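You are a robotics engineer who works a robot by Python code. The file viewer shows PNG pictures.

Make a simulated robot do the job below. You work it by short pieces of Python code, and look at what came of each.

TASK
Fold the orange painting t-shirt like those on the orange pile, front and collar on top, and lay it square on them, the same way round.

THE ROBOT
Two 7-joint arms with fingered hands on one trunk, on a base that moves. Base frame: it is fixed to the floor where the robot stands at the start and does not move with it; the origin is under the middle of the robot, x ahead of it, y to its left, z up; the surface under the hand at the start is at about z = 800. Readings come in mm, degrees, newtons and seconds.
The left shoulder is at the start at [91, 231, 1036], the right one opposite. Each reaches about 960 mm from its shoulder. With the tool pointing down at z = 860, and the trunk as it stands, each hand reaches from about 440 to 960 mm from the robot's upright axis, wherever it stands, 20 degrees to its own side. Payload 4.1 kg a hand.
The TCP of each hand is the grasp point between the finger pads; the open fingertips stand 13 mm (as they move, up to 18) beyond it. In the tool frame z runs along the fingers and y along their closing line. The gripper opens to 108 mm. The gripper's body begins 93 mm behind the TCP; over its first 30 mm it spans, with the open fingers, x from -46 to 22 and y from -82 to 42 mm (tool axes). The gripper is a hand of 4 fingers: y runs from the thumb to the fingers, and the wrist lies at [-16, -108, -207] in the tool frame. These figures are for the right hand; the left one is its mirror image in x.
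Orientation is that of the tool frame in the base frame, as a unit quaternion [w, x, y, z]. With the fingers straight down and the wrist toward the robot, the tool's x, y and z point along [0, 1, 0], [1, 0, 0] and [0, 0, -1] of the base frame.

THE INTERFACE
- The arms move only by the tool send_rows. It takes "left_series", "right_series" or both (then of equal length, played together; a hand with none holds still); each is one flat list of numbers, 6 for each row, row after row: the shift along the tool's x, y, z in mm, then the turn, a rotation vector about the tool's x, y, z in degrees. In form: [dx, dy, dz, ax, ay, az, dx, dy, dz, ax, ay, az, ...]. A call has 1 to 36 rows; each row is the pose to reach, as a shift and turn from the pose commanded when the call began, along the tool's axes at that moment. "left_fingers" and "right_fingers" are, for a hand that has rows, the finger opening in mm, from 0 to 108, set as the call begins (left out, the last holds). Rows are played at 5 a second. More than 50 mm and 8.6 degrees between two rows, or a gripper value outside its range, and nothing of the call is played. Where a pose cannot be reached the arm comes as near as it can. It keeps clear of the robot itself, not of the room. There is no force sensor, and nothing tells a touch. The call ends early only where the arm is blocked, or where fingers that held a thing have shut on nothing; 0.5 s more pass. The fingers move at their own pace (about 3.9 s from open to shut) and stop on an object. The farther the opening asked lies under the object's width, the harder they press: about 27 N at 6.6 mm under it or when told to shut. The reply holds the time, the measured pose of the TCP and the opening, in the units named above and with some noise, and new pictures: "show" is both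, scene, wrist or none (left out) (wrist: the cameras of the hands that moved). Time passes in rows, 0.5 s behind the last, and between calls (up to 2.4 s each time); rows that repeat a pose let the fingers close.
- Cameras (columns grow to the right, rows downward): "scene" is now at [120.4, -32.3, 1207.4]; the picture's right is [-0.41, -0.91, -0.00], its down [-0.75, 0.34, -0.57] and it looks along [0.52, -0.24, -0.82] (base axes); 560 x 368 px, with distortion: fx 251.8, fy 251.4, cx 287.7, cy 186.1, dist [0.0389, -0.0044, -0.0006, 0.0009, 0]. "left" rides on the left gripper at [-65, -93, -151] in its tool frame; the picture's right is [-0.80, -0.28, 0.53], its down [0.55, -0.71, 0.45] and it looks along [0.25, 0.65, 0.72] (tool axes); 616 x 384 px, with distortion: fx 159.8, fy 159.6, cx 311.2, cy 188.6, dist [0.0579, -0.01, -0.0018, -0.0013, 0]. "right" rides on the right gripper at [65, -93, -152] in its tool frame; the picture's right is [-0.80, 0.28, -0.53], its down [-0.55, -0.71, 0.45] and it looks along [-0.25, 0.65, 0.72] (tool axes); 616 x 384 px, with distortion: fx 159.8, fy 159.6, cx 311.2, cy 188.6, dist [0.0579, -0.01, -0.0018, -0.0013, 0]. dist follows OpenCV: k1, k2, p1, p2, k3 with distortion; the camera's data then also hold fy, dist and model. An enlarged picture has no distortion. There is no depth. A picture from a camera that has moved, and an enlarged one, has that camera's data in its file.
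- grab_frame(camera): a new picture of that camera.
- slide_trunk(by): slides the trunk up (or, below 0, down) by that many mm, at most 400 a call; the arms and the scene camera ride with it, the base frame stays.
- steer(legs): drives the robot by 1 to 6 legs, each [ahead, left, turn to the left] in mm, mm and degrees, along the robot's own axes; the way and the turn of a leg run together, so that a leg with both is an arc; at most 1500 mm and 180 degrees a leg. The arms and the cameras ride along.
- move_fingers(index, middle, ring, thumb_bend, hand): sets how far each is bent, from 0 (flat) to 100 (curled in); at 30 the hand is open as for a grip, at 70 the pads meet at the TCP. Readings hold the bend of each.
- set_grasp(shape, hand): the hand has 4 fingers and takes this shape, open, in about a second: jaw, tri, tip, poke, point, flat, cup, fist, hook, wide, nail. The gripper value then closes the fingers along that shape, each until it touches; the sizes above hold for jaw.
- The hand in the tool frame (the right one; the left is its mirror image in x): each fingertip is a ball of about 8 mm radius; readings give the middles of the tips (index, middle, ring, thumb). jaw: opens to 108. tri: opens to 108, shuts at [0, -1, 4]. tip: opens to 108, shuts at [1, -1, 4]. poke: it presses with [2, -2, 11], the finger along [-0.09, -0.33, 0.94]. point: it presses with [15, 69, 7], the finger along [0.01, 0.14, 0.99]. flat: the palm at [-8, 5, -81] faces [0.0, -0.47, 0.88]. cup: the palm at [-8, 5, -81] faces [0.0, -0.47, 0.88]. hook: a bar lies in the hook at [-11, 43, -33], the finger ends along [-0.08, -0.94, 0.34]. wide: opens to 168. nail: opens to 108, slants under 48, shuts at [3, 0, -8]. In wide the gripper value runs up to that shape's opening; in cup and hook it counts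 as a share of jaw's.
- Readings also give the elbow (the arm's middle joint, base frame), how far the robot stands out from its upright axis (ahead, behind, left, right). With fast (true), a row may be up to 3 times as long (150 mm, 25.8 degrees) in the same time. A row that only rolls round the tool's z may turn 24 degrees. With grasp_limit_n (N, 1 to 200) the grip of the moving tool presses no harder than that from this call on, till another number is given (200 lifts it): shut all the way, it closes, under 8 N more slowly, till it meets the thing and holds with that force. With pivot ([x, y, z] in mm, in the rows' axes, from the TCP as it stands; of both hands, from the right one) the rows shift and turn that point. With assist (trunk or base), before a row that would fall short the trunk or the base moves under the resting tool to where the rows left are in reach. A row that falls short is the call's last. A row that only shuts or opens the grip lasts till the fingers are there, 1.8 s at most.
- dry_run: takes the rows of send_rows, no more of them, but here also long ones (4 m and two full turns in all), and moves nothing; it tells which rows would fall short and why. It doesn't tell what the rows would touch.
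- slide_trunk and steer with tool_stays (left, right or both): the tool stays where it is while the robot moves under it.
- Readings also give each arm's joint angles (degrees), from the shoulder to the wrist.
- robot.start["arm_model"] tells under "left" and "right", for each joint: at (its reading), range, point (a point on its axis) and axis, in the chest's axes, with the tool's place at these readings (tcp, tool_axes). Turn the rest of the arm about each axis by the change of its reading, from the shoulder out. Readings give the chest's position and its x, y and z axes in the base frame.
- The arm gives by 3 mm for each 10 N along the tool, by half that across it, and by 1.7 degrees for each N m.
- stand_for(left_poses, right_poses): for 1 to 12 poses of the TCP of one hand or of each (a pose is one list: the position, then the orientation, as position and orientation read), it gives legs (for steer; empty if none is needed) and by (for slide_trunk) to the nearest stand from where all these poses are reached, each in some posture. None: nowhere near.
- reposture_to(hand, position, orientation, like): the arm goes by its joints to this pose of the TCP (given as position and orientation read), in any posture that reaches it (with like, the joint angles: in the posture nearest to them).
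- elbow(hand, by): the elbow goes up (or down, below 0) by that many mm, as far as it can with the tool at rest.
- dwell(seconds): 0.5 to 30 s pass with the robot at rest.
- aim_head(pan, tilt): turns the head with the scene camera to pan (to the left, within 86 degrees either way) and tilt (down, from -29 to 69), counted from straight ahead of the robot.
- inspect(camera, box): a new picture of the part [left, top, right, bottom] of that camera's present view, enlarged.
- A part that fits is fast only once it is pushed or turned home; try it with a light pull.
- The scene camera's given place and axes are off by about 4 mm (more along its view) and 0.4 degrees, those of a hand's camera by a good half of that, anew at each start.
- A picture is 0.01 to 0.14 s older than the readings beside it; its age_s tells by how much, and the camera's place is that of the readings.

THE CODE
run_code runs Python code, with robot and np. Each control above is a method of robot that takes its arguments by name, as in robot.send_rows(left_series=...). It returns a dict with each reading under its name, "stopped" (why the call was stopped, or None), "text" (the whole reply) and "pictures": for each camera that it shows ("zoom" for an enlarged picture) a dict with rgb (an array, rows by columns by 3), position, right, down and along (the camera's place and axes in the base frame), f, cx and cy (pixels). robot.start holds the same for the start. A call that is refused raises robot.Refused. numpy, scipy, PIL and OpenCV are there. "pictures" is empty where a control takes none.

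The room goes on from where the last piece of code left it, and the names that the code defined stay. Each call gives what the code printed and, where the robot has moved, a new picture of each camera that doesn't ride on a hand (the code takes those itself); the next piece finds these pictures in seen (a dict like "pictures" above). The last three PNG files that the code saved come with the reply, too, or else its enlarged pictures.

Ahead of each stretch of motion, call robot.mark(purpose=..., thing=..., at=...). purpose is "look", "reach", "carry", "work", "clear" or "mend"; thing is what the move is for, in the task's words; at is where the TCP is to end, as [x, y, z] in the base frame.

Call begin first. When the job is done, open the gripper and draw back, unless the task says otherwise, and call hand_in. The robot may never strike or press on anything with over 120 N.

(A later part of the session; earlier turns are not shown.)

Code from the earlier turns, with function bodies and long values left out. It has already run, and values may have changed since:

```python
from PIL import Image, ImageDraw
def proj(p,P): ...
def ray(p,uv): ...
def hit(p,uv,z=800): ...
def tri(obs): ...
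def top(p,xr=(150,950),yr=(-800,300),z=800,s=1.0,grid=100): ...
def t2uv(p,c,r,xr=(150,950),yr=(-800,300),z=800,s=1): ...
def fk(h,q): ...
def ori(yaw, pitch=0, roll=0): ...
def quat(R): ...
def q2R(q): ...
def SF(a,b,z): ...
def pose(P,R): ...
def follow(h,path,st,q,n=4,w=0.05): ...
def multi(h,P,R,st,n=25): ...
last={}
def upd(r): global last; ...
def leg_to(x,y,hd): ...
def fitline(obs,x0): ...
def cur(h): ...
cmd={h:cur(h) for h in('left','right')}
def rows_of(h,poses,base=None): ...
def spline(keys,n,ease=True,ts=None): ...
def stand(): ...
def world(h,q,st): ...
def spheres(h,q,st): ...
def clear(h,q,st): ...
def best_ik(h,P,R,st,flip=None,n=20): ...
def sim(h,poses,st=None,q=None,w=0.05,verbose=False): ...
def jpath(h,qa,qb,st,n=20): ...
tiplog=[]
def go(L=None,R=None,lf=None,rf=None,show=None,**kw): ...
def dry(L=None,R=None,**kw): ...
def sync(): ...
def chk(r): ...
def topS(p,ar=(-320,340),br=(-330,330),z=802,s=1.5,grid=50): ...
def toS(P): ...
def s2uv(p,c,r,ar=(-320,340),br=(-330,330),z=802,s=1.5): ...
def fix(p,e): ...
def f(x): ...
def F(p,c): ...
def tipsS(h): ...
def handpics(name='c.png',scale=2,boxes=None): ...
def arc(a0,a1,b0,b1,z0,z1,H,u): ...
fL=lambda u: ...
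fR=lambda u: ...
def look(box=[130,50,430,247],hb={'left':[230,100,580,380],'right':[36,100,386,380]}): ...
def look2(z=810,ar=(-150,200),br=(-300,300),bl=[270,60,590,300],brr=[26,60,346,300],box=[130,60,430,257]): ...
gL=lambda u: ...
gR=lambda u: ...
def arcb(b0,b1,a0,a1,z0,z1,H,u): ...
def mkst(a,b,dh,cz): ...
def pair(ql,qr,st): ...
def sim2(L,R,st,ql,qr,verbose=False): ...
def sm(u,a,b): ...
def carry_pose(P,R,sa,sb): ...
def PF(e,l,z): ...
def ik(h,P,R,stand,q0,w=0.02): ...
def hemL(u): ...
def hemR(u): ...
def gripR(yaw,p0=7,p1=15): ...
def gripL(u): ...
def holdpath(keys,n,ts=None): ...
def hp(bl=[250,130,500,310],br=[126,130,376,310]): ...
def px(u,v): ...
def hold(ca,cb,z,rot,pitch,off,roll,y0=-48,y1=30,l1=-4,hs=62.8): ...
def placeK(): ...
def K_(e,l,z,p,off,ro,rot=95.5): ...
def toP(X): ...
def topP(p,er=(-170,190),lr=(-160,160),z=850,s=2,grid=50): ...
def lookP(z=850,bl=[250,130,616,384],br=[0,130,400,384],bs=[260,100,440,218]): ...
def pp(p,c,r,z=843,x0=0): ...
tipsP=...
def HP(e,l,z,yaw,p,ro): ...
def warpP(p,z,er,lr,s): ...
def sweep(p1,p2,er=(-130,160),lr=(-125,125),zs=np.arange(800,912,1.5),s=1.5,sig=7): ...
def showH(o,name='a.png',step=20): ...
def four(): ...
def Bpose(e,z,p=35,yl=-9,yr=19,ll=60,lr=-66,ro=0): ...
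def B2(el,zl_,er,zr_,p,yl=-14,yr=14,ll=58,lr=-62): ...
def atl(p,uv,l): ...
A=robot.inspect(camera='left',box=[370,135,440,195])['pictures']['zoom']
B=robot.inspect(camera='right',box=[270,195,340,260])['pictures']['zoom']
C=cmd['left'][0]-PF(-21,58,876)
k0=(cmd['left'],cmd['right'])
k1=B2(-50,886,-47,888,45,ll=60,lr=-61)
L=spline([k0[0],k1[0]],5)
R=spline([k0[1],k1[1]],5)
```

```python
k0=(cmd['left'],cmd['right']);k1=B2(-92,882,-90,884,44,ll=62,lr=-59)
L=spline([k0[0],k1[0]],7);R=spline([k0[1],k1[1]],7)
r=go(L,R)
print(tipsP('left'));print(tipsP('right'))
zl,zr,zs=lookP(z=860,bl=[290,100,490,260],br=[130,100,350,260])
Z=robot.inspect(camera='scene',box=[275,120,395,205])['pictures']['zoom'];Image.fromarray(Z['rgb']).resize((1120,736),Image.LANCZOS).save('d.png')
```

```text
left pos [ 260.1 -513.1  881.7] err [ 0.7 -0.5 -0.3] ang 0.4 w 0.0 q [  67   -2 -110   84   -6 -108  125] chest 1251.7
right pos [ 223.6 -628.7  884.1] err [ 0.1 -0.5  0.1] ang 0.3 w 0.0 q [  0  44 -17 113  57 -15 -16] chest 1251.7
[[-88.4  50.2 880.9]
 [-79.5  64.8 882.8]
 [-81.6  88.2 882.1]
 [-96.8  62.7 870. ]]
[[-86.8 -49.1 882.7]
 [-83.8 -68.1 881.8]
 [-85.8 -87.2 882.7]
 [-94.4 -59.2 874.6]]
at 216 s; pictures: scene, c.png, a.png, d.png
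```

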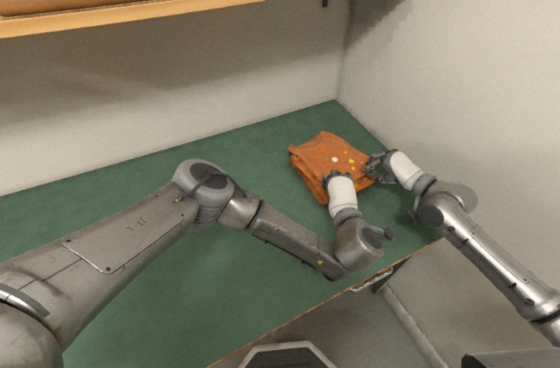

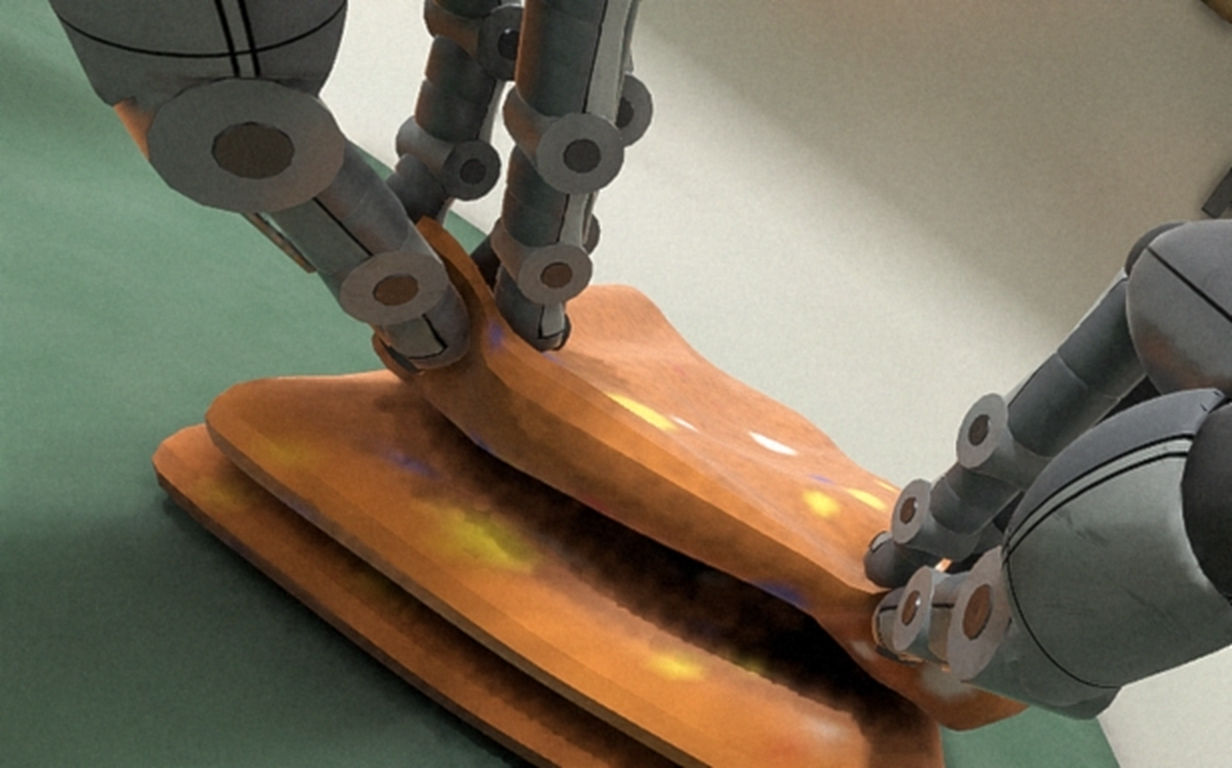

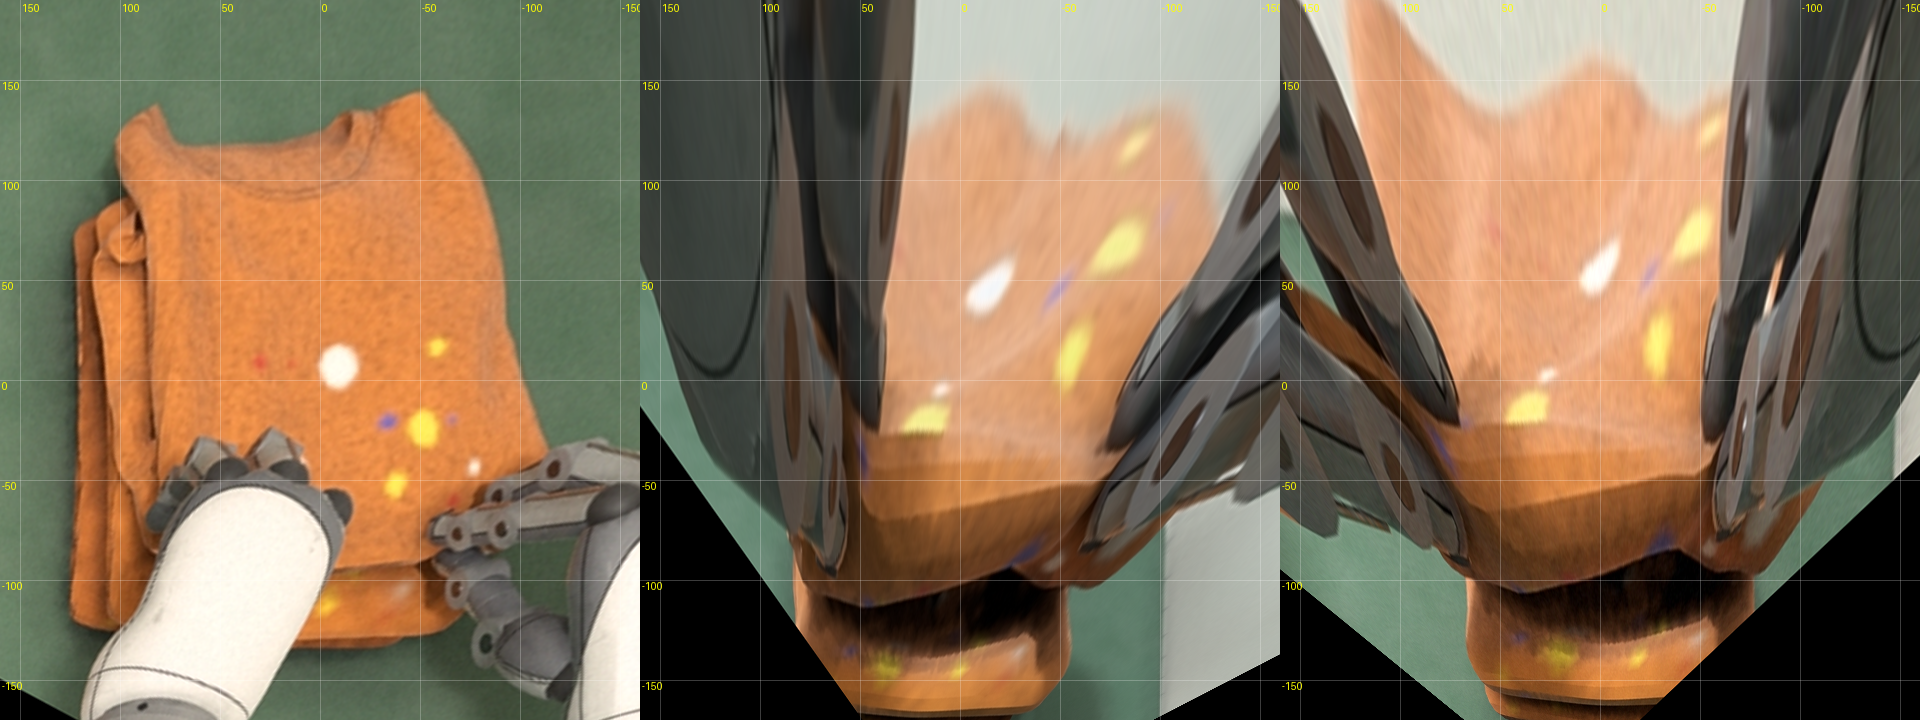

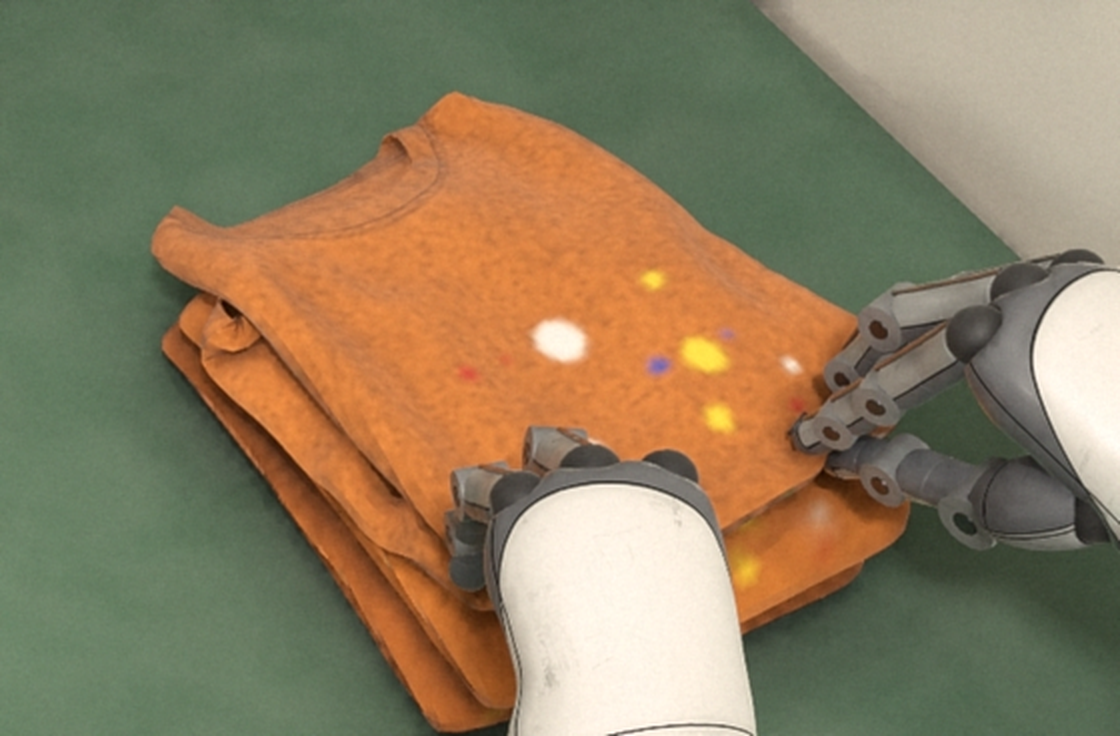

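```python
ql0=np.array(last['left_joint angles']);qr0=np.array(last['right_joint angles'])
k0=(cmd['left'],cmd['right']);k1=B2(-106,875,-106,876,40,ll=63,lr=-58);k2=B2(-111,860,-113,859,37,ll=63,lr=-58)
L=spline([k0[0],k1[0],k2[0]],6);R=spline([k0[1],k1[1],k2[1]],6)
k3=B2(-118,866,-120,865,35,ll=63,lr=-58);k4=B2(-132,890,-134,890,28,ll=65,lr=-60,yl=-16,yr=16)
L2=spline([k2[0],k3[0],k4[0]],6);R2=spline([k2[1],k3[1],k4[1]],6)
print(sim2(L+L2,R+R2,stand(),ql0,qr0));dry(L+L2,R+R2)
print([j['range'] for j in robot.start['arm_model']['left']['joints']] if 'joints' in robot.start['arm_model']['left'] else robot.start['arm_model']['left'].keys())
FL,FR=F(zl,'left'),F(zr,'right')
Image.fromarray(zl['rgb']).resize((1232,768),Image.LANCZOS).save('b.png')
```

```text
(array([ 38.05732308,  -5.80481167, -77.41582434,  87.04455781,
       -30.2651941 , -96.2349473 ,  85.96798875]), array([ -0.84778872,  48.71020433, -14.12337196, 120.02964263,
        51.8782219 , -34.39689934,  -4.80697555]), [0, 0], (24, 'cam', 'cam', 6), {'side': (69, 'wrist', 'r', 11), 'back': (419, 'knuckle', 'r', 0), 'shelf': (273, 'upper', 'l', 0), 'table': (67, 'fore', 'l', 5)})
every row is in reach
dict_keys(['at', 'range', 'point', 'axis', 'slides', 'tcp', 'tool_axes'])
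at 219 s; pictures: scene, b.png
```

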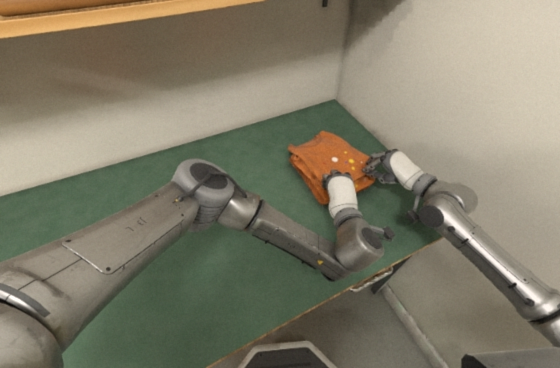

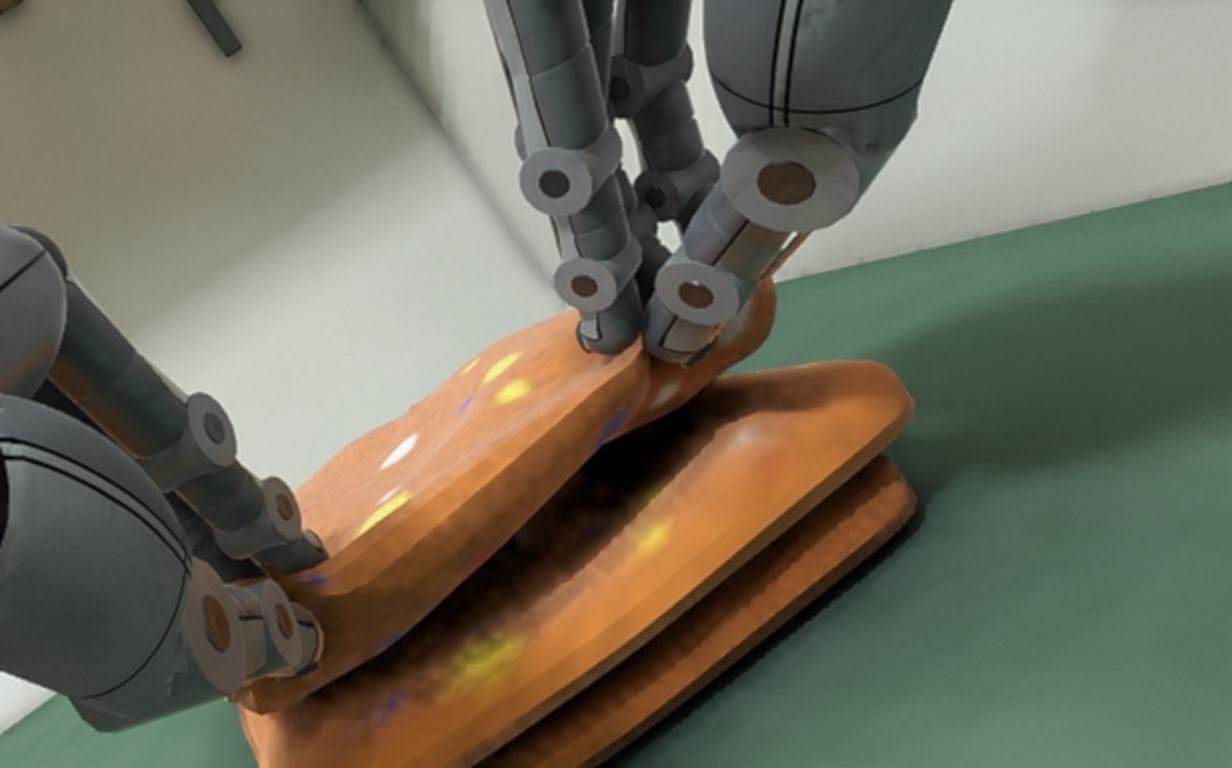

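```python
print(robot.start['arm_model']['left']['range'])
for p1,p2,yl1,yl2 in [(37,31,-16,-18),(35,28,-17,-20),(38,34,-18,-22)]:
    k1=B2(-104,876,-104,877,p1,ll=63,lr=-58,yl=yl1);k2=B2(-111,860,-113,859,p2,ll=63,lr=-58,yl=yl2)
    L=spline([k0[0],k1[0],k2[0]],6);R=spline([k0[1],k1[1],k2[1]],6)
    print(p1,p2,sim2(L,R,stand(),ql0,qr0,True)[2:])
```

```text
[[-66.0, 170.0], [-23.0, 147.0], [-147.0, 147.0], [2.0, 144.0], [-164.0, 164.0], [-115.0, 115.0], [-172.0, 172.0]]
0 [  59   -1 -102   83  -16 -104  115] 0 [  0  44 -17 113  57 -17 -15] 0 (29, 'cam', 'cam')
1 [  52   -1  -95   82  -24 -100  107] 0 [  0  43 -16 114  54 -20 -13] 0 (30, 'cam', 'cam')
2 [ 47  -1 -89  83 -28 -97 101] 0 [ -1  43 -15 115  52 -23 -11] 0 (31, 'cam', 'cam')
3 [ 45  -1 -87  83 -28 -95  98] 0 [ -1  43 -15 115  51 -27  -9] 0 (32, 'cam', 'cam')
4 [ 44  -1 -85  84 -27 -94  97] 0 [  0  43 -16 115  50 -29  -8] 0 (33, 'cam', 'cam')
5 [ 44  -1 -85  84 -26 -93  96] 0 [  0  43 -16 115  49 -30  -8] 0 (33, 'cam', 'cam')
37 31 ([0, 0], (29, 'cam', 'cam', 0), {'side': (74, 'wrist', 'r', 0), 'back': (417, 'knuckle', 'r', 0), 'shelf': (267, 'upper', 'l', 0), 'table': (83, 'knuckle', 'r', 5)})
0 [  59   -1 -102   83  -15 -104  116] 0 [  0  44 -17 113  56 -17 -14] 0 (30, 'cam', 'cam')
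1 [  53   -1  -95   83  -22 -100  107] 0 [  0  43 -16 114  54 -21 -12] 0 (31, 'cam', 'cam')
2 [ 49   0 -90  84 -25 -97 101] 0 [  0  43 -15 115  51 -26 -10] 0 (33, 'cam', 'cam')
3 [ 46   0 -87  86 -24 -95  98] 0 [  0  43 -15 115  49 -30  -8] 0 (34, 'cam', 'cam')
4 [ 46   0 -86  86 -22 -93  97] 0 [  1  43 -16 115  48 -32  -6] 0 (36, 'cam', 'cam')
5 [ 46   0 -86  87 -21 -92  96] 0 [  1  43 -16 115  47 -34  -6] 0 (36, 'cam', 'cam')
35 28 ([0, 0], (30, 'cam', 'cam', 0), {'side': (75, 'wrist', 'r', 0), 'back': (417, 'knuckle', 'r', 0), 'shelf': (264, 'upper', 'l', 0), 'table': (83, 'knuckle', 'r', 5)})
0 [  59   -1 -102   83  -16 -104  116] 0 [  0  44 -17 113  57 -16 -15] 0 (30, 'cam', 'cam')
1 [  53    0  -96   83  -24 -100  108] 0 [  0  44 -16 114  55 -19 -14] 0 (34, 'cam', 'cam')
2 [ 49   0 -91  84 -27 -97 103] 0 [ -1  43 -16 114  54 -21 -12] 0 (37, 'cam', 'cam')
3 [ 47   0 -90  85 -27 -94 101] 0 [ -1  43 -16 115  52 -24 -11] 0 (41, 'cam', 'cam')
4 [ 47   1 -90  86 -26 -93 100] 0 [ -1  43 -16 114  52 -25 -11] 0 (45, 'cam', 'cam')
5 [ 47   2 -90  86 -26 -91 100] 0 [ -1  43 -16 114  51 -26 -10] 0 (47, 'cam', 'cam')
38 34 ([0, 0], (30, 'cam', 'cam', 0), {'side': (74, 'wrist', 'r', 0), 'back': (417, 'knuckle', 'r', 0), 'shelf': (265, 'upper', 'l', 0), 'table': (83, 'knuckle', 'r', 5)})
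at 219 s; pictures: none, as the robot has not moved
```

```python
k1=B2(-104,876,-104,877,37,ll=63,lr=-58,yl=-17);k2=B2(-111,860,-113,859,32,ll=63,lr=-58,yl=-19)
L=spline([k0[0],k1[0],k2[0]],6);R=spline([k0[1],k1[1],k2[1]],6)
r=go(L,R)
print(tipsP('left'));print(tipsP('right'))
zl,zr,zs=lookP(z=860,bl=[290,100,490,260],br=[130,100,350,260])
Z=robot.inspect(camera='scene',box=[275,120,395,205])['pictures']['zoom'];Image.fromarray(Z['rgb']).resize((1120,736),Image.LANCZOS).save('d.png')
```

```text
left pos [ 242.3 -506.3  861.3] err [ 0.6 -0.6  1.3] ang 0.4 w 0.0 q [  64    1 -104   89   -4 -100  118] chest 1252.4
right pos [ 202.  -620.2  860.7] err [-0.  -0.2  1.7] ang 0.2 w 0.0 q [ -1  43 -15 115  49 -30  -9] chest 1252.4
[[-108.7   51.   859.2]
 [ -98.3   64.7  860.3]
 [ -98.2   88.1  861.7]
 [-117.8   65.1  851. ]]
[[-110.4  -47.8  858.3]
 [-107.6  -66.9  857.5]
 [-109.2  -85.9  859.4]
 [-118.9  -58.2  852.7]]
at 226 s; pictures: scene, c.png, a.png, d.png
```

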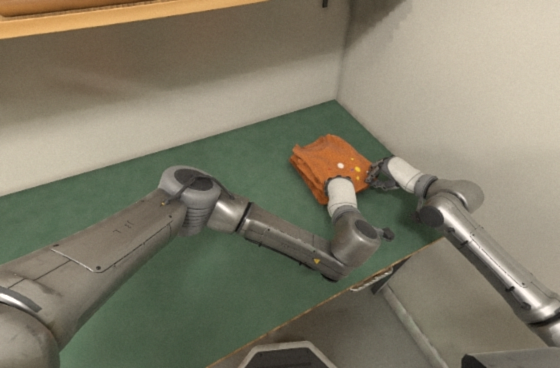

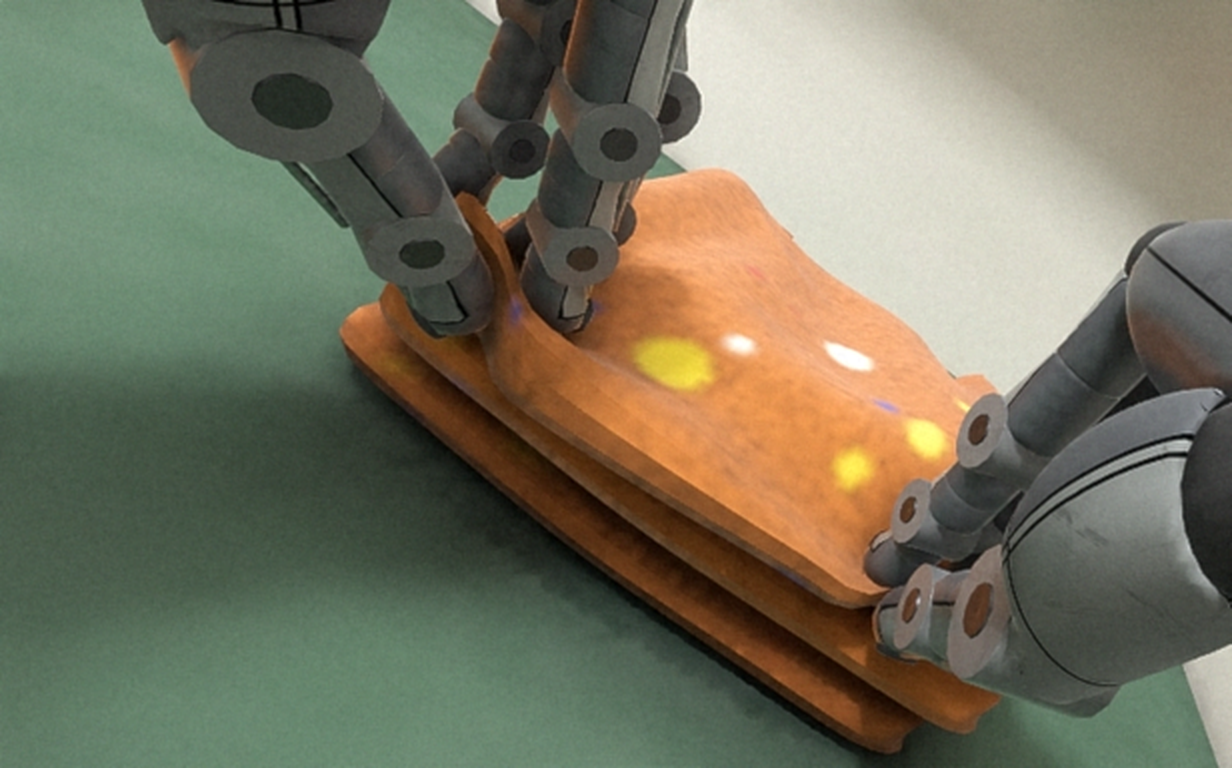

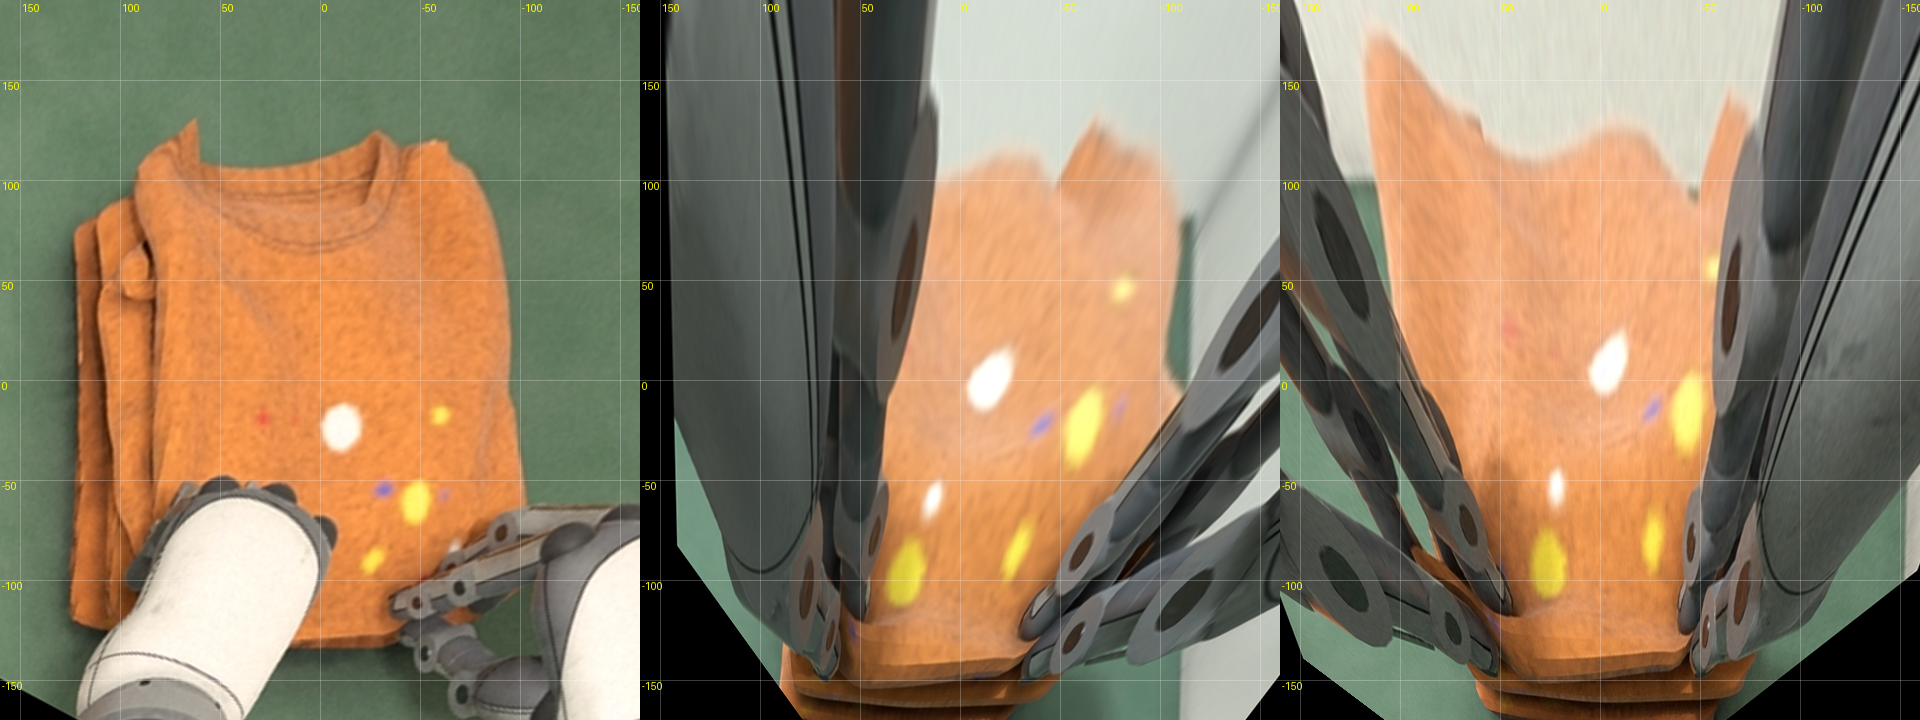

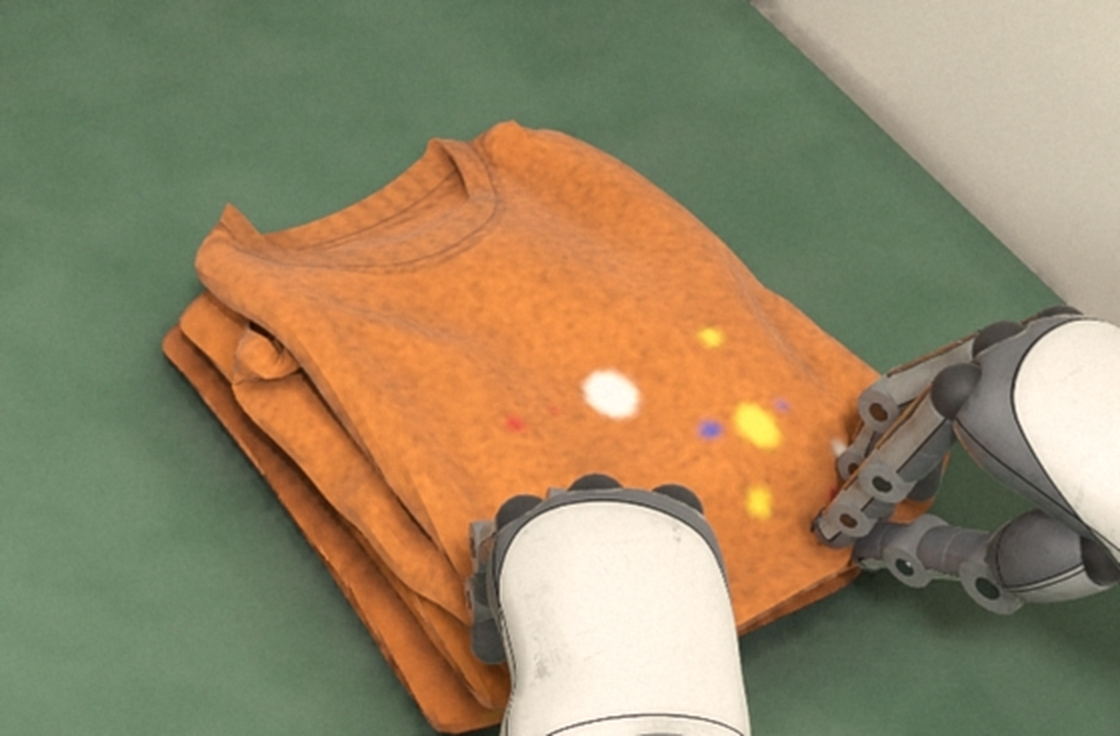

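```python
ql0=np.array(last['left_joint angles']);qr0=np.array(last['right_joint angles'])
k0=(cmd['left'],cmd['right'])
k1=B2(-119,866,-121,865,31,ll=63,lr=-58,yl=-19)
k2=B2(-124,895,-126,895,26,ll=65,lr=-61,yl=-17)
k3=(HP(-85,72,960,-12,14,-5),HP(-85,-68,960,14,14,5))
L=spline([k0[0],k1[0]],6,False)+spline([k1[0],k2[0],k3[0]],7);R=spline([k0[1],k1[1]],6,False)+spline([k1[1],k2[1],k3[1]],7)
print(sim2(L,R,stand(),ql0,qr0))
if dry(L,R):
    robot.mark(purpose='clear',thing='fold of the orange painting t-shirt',at=k3[0][0].round().tolist())
    r=go(L,R,lf=33,rf=33)
    zl,zr,zs=lookP(z=860)
    Z=robot.inspect(camera='scene',box=[275,120,395,205])['pictures']['zoom'];Image.fromarray(Z['rgb']).resize((1120,736),Image.LANCZOS).save('d.png')
```

```text
(array([  43.0572775 ,   -5.63730026,  -60.79572113,   95.47760841,
        -14.2928838 , -101.84265402,   76.23457552]), array([ 17.95971866,  51.99682064, -15.94465409, 117.24771208,
        58.49799798, -58.1646384 ,   7.66157108]), [0, 0], (32, 'cam', 'cam', 7), {'side': (53, 'upper', 'r', 12), 'back': (377, 'knuckle', 'r', 12), 'shelf': (246, 'upper', 'l', 0), 'table': (84, 'knuckle', 'r', 0)})
every row is in reach
left pos [ 270.1 -505.6  959.7] err [ 0.9 -0.3 -0.3] ang 0.3 w 34.4 q [  67    8  -82  103   15 -103  109] chest 1253.1
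right pos [ 225.7 -638.7  960.3] err [ 0.2 -0.4  0.3] ang 0.3 w 33.6 q [ 18  53 -16 118  59 -58   8] chest 1253.1
at 232 s; pictures: scene, c.png, a.png, d.png
```

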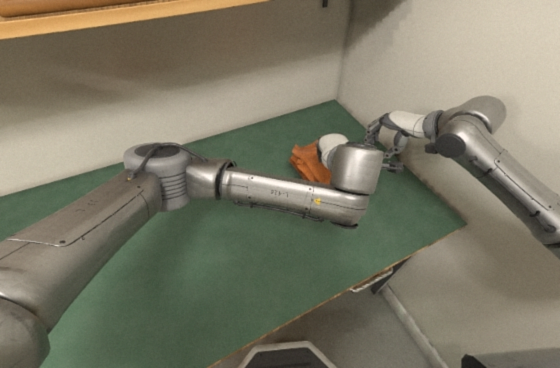

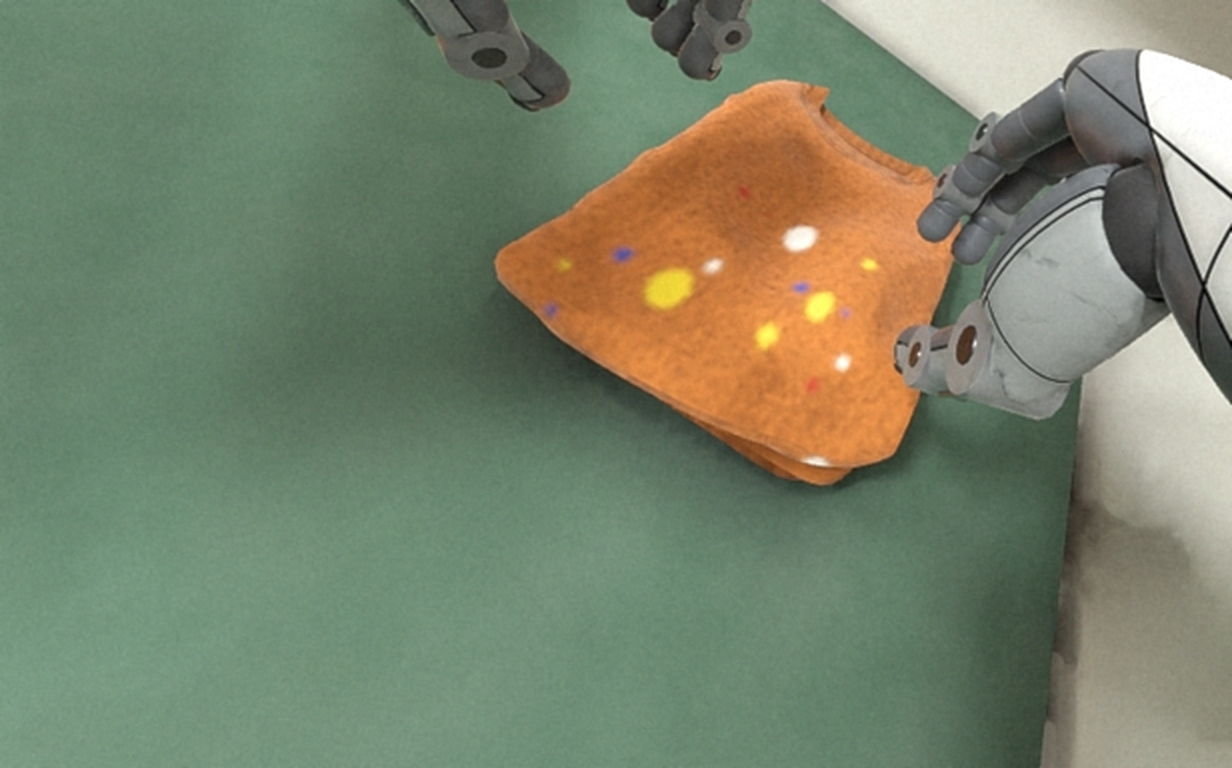

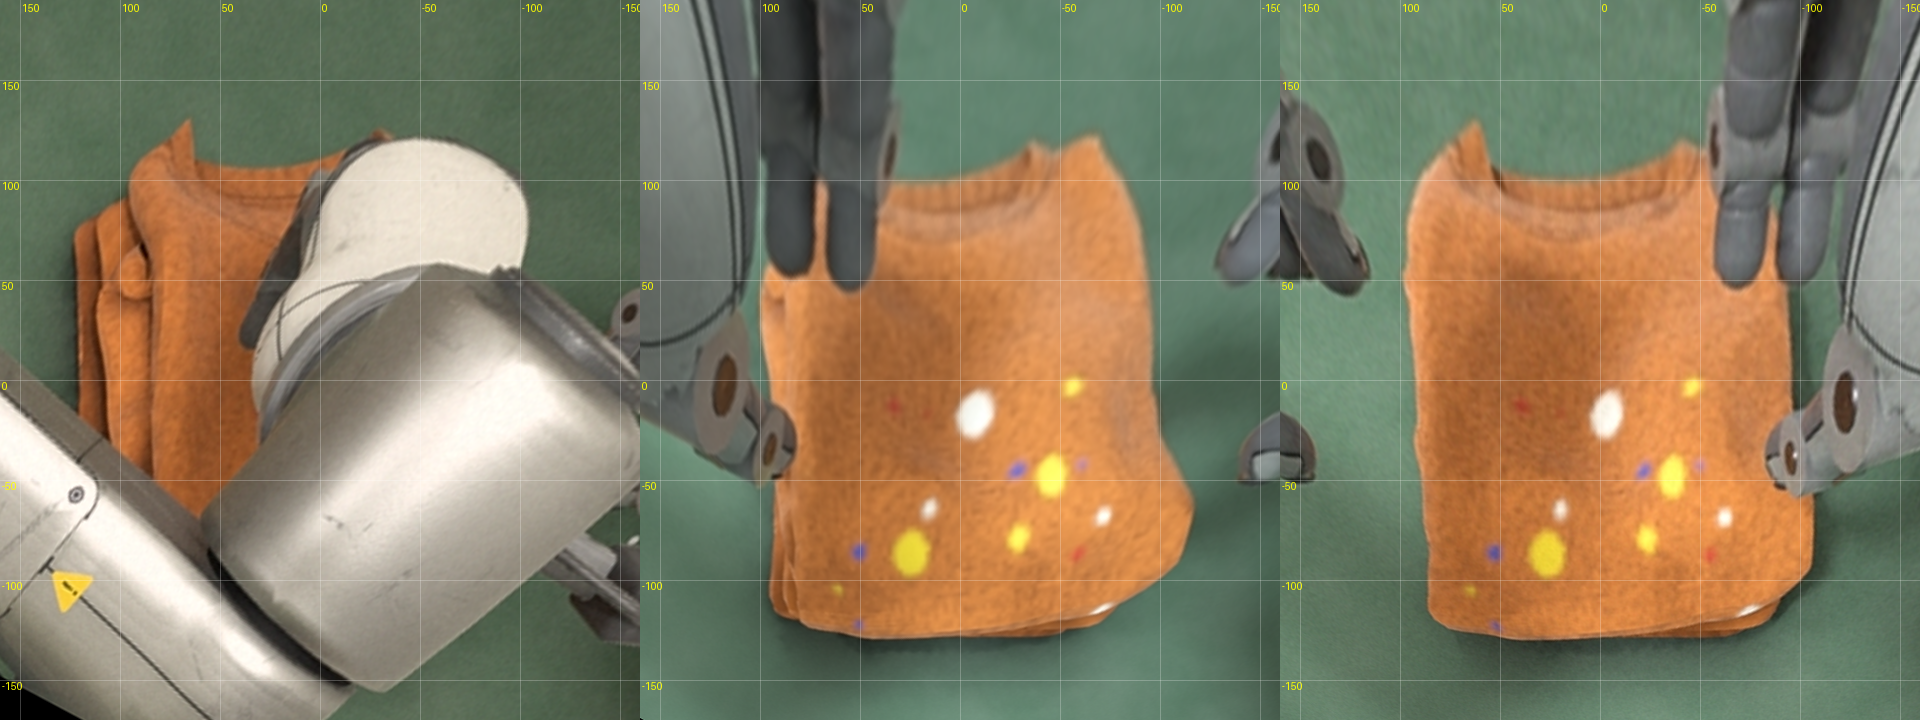

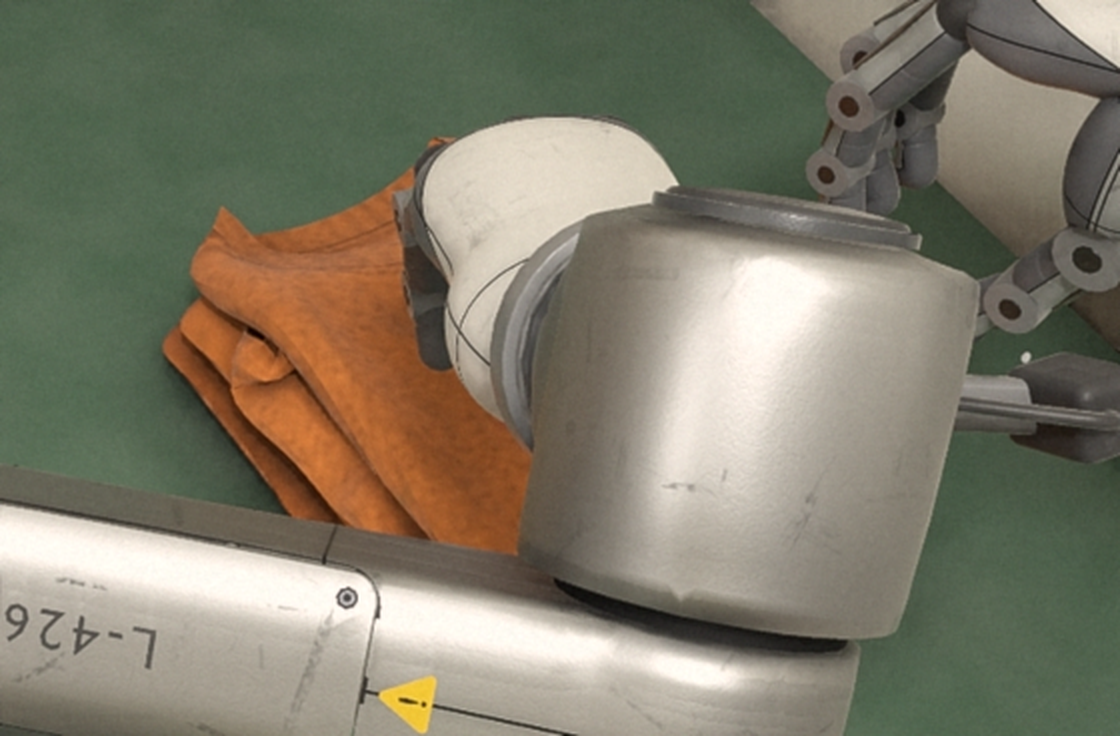

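```python
zl2=robot.inspect(camera='left',box=[300,110,500,290])['pictures']['zoom'];zr2=robot.inspect(camera='right',box=[140,140,340,300])['pictures']['zoom']
Image.fromarray(zl2['rgb']).resize((1232,768),Image.LANCZOS).save('b.png');Image.fromarray(zr2['rgb']).resize((1232,768),Image.LANCZOS).save('c.png')
print(zl2['rgb'].shape,zr2['rgb'].shape)
```

```text
(385, 616, 3) (385, 616, 3)
at 232 s; pictures: b.png, c.png
```

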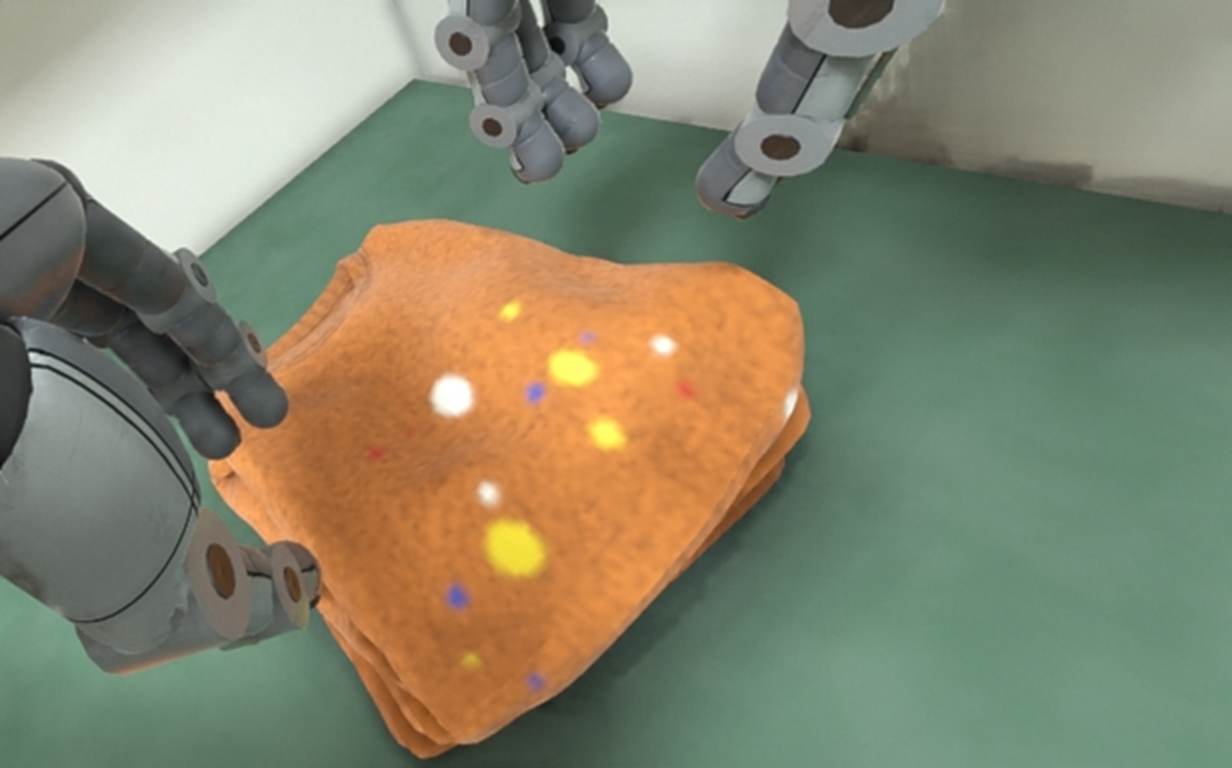

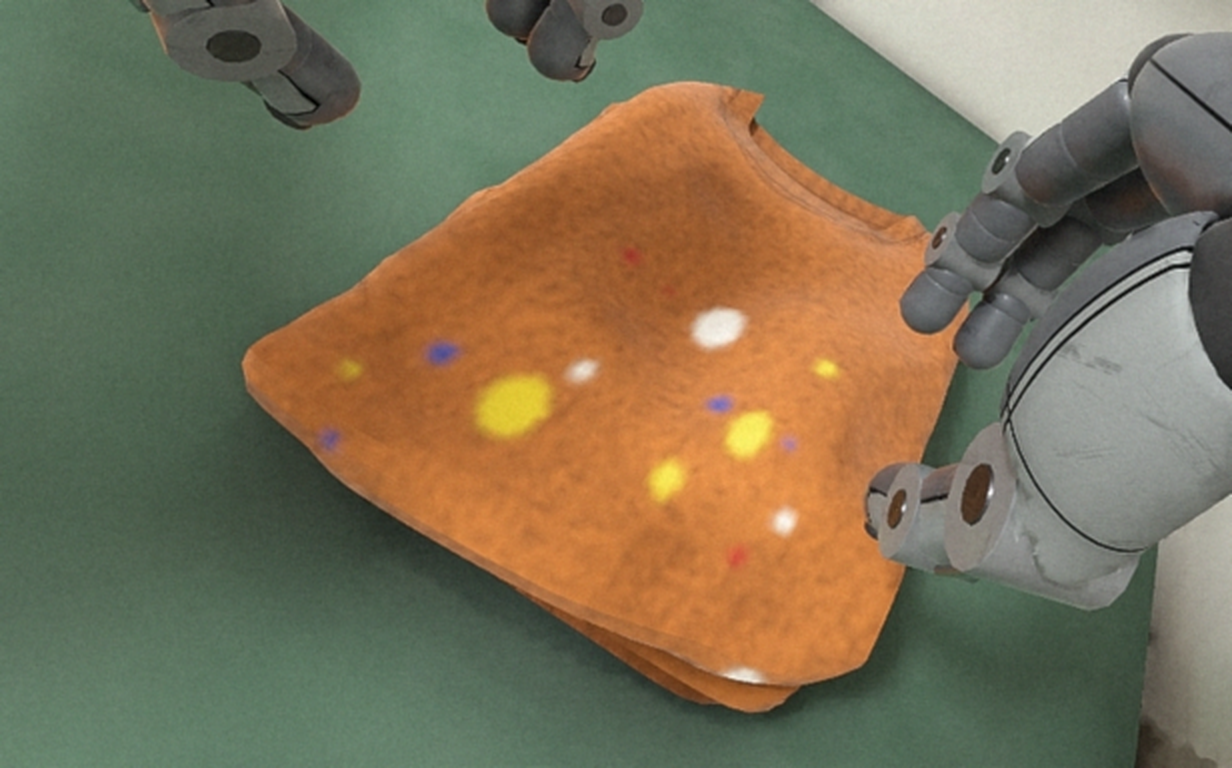

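```python
FL,FR=F(zl2,'left'),F(zr2,'right');FS=F(Z,'scene')
print(Z['rgb'].shape)
for nm,a,b in [('white',(452,395),(719,328)),('bigyel',(515,547),(513,405)),('blueL',(457,597),(441,353)),('smallyel',(470,660),(349,369)),('hem blue',(536,682),(329,439)),('red',(376,454),(631,256)),('yel far',(511,311),(826,368)),('white r',(663,345),(784,521)),('red r',(686,390),(737,556)),('hem white',(791,403),(742,676)),('R tip',(340,262),(912,215))]:
    X,e=tri([(FL,px(*a)),(FR,px(*b))]);print(nm,toP(X).round(1),np.round(e,1))
X,e=tri([(FR,px(763,95)),(FS,px(222,207))]);print('L tip',toP(X).round(1),np.round(e,1))
X,e=tri([(FL,px(340,262)),(FS,px(432,139))]);print('R tip',toP(X).round(1),np.round(e,1))
o=sweep(FL,FR);showH(o)
```

```text
(369, 560, 3)
white [-25.5  -5.1 869.6] [0. 0.]
bigyel [-90.7  24.9 866.7] [0.2 0.2]
blueL [-89.7  50.6 866.5] [0.3 0.3]
smallyel [-109.3   61.1  869.4] [0.4 0.4]
hem blue [-124.3   50.7  864.5] [0.2 0.2]
red [-24.6  34.9 873. ] [0.2 0.2]
yel far [-24.6 -44.8 882.9] [0.4 0.4]
white r [-81.7 -59.6 880.8] [0. 0.]
red r [-92.3 -54.1 869.2] [0.1 0.1]
hem white [-111.5  -74.9  853.3] [0.3 0.3]
R tip [130.3 -39.3 851.9] [0.8 0.8]
L tip [134.6  63.  856. ] [0.6 0.6]
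R tip [143.1 -42.6 841.3] [1. 1.]
e\l    90   75   60   45   30   15    0  -15  -30  -45  -60  -75  -90
 140    .  908  852    .    .  813  839  840  845  846    .  840  810
 120    .  852    .    .  843  843  843  852  852  854    .    .  861
 100  858    .    .    .  848  845  863  863  854  855    .    .    .
  80  866    .    .    .  861  867  866  864  861  861    .  905  911
  60    .  869  894    .  864  893  882  870  869  893    .  903  866
  40  848  900    .    .  869  869  870  872  870  867    .    .  861
  20  852  879  872    .    .  869  866  870  872  872    .  870  863
   0    .  879  876  875  872  867  866  872  876  878  878  873  861
 -20    .  876  876  873  872  867  866  872  878  881  879  872  866
 -40    .  879  875  873  872  867  867  870  878  882  881    .  902
 -60  846  875  873  873  872  872  870  872  878  882  882    .    .
 -80    .  870  869  866  866  867  872  873  876  879  879  879  879
-100    .  867  867  864  864  863  800  800  860  858  858  858  849
-120    .  860  854  858  830  815  860  842  837  800  815  821    .
at 232 s; pictures: a.png
```

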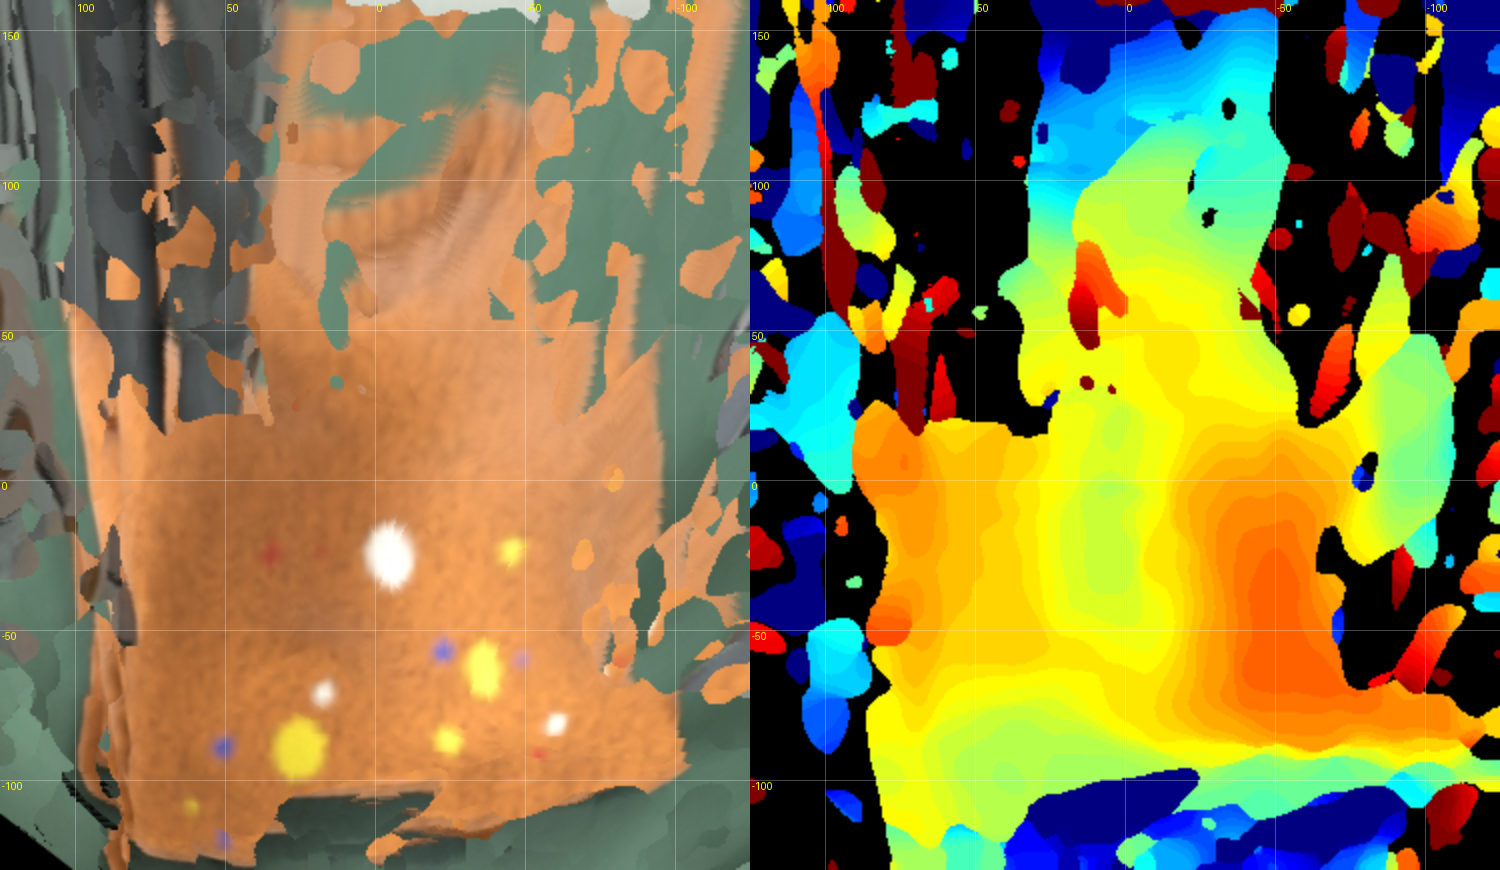

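```python
ql0=np.array(last['left_joint angles']);qr0=np.array(last['right_joint angles'])
def CP(e,z,p,yl=-12,yr=14,ro=10,ll=68,lr=-52,de=0,dz=0):return HP(e,ll,z,yl,p,-ro),HP(e+de,lr,z+dz,yr,p,ro)
def path(keys,ns):
    L=[];R=[]
    for a,b,n in zip(keys[:-1],keys[1:],ns):
        L+=spline([a[0],b[0]],n,False);R+=spline([a[1],b[1]],n,False)
    return L,R
k0=(cmd['left'],cmd['right'])
for p,yl,yr,ro in [(0,-12,14,10),(-8,-12,14,10),(-8,-16,20,6),(-15,-14,18,8),(4,-14,18,8)]:
    L,R=path([k0,CP(110,915,p,yl,yr,ro),CP(122,850,p,yl,yr,ro),CP(100,965,p+6,yl,yr,ro),CP(122,856,p,yl,yr,ro,ll=58,lr=-62)],[6,3,4,4])
    o=sim2(L,R,stand(),ql0,qr0);print(p,yl,yr,ro,o[0].round(),o[1].round(),o[2:]);dry(L,R)
```

```text
0 -12 14 10 [ 67.  11. -79.  63.  33. -59.  90.] [ 53.  28. -33.  55.  65. -58. -11.] ([0, 0], (38, 'cam', 'cam', 5), {'side': (56, 'upper', 'r', 0), 'back': (156, 'knuckle', 'r', 8), 'shelf': (107, 'wrist', 'l', 5), 'table': (63, 'knuckle', 'l', 8)})
every row is in reach
-8 -12 14 10 [ 69.   9. -75.  57.  44. -61.  81.] [ 59.  24. -36.  44.  67. -63. -13.] ([0, 0], (28, 'cam', 'cam', 5), {'side': (55, 'upper', 'r', 0), 'back': (149, 'knuckle', 'r', 16), 'shelf': (72, 'wrist', 'l', 5), 'table': (59, 'knuckle', 'l', 8)})
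every row is in reach
-8 -16 20 6 [ 70.   8. -76.  55.  46. -61.  75.] [ 60.  25. -38.  44.  67. -64. -19.] ([0, 0], (20, 'cam', 'cam', 5), {'side': (54, 'upper', 'r', 0), 'back': (149, 'knuckle', 'r', 8), 'shelf': (68, 'wrist', 'l', 5), 'table': (60, 'knuckle', 'l', 8)})
every row is in reach
-15 -14 18 8 [ 72.   5. -72.  46.  55. -62.  68.] [ 71.  19. -51.  22.  80. -63. -24.] ([0, 2], (12, 'cam', 'cam', 16), {'side': (53, 'upper', 'r', 0), 'back': (144, 'knuckle', 'r', 8), 'shelf': (40, 'wrist', 'l', 12), 'table': (55, 'knuckle', 'l', 8)})
every row is in reach
4 -14 18 8 [ 67.  12. -82.  65.  29. -59.  92.] [ 51.  28. -33.  58.  67. -56. -17.] ([0, 0], (44, 'cam', 'cam', 4), {'side': (55, 'wrist', 'r', 15), 'back': (159, 'knuckle', 'r', 8), 'shelf': (114, 'upper', 'l', 12), 'table': (66, 'knuckle', 'l', 8)})
every row is in reach
at 232 s; pictures: scene
```

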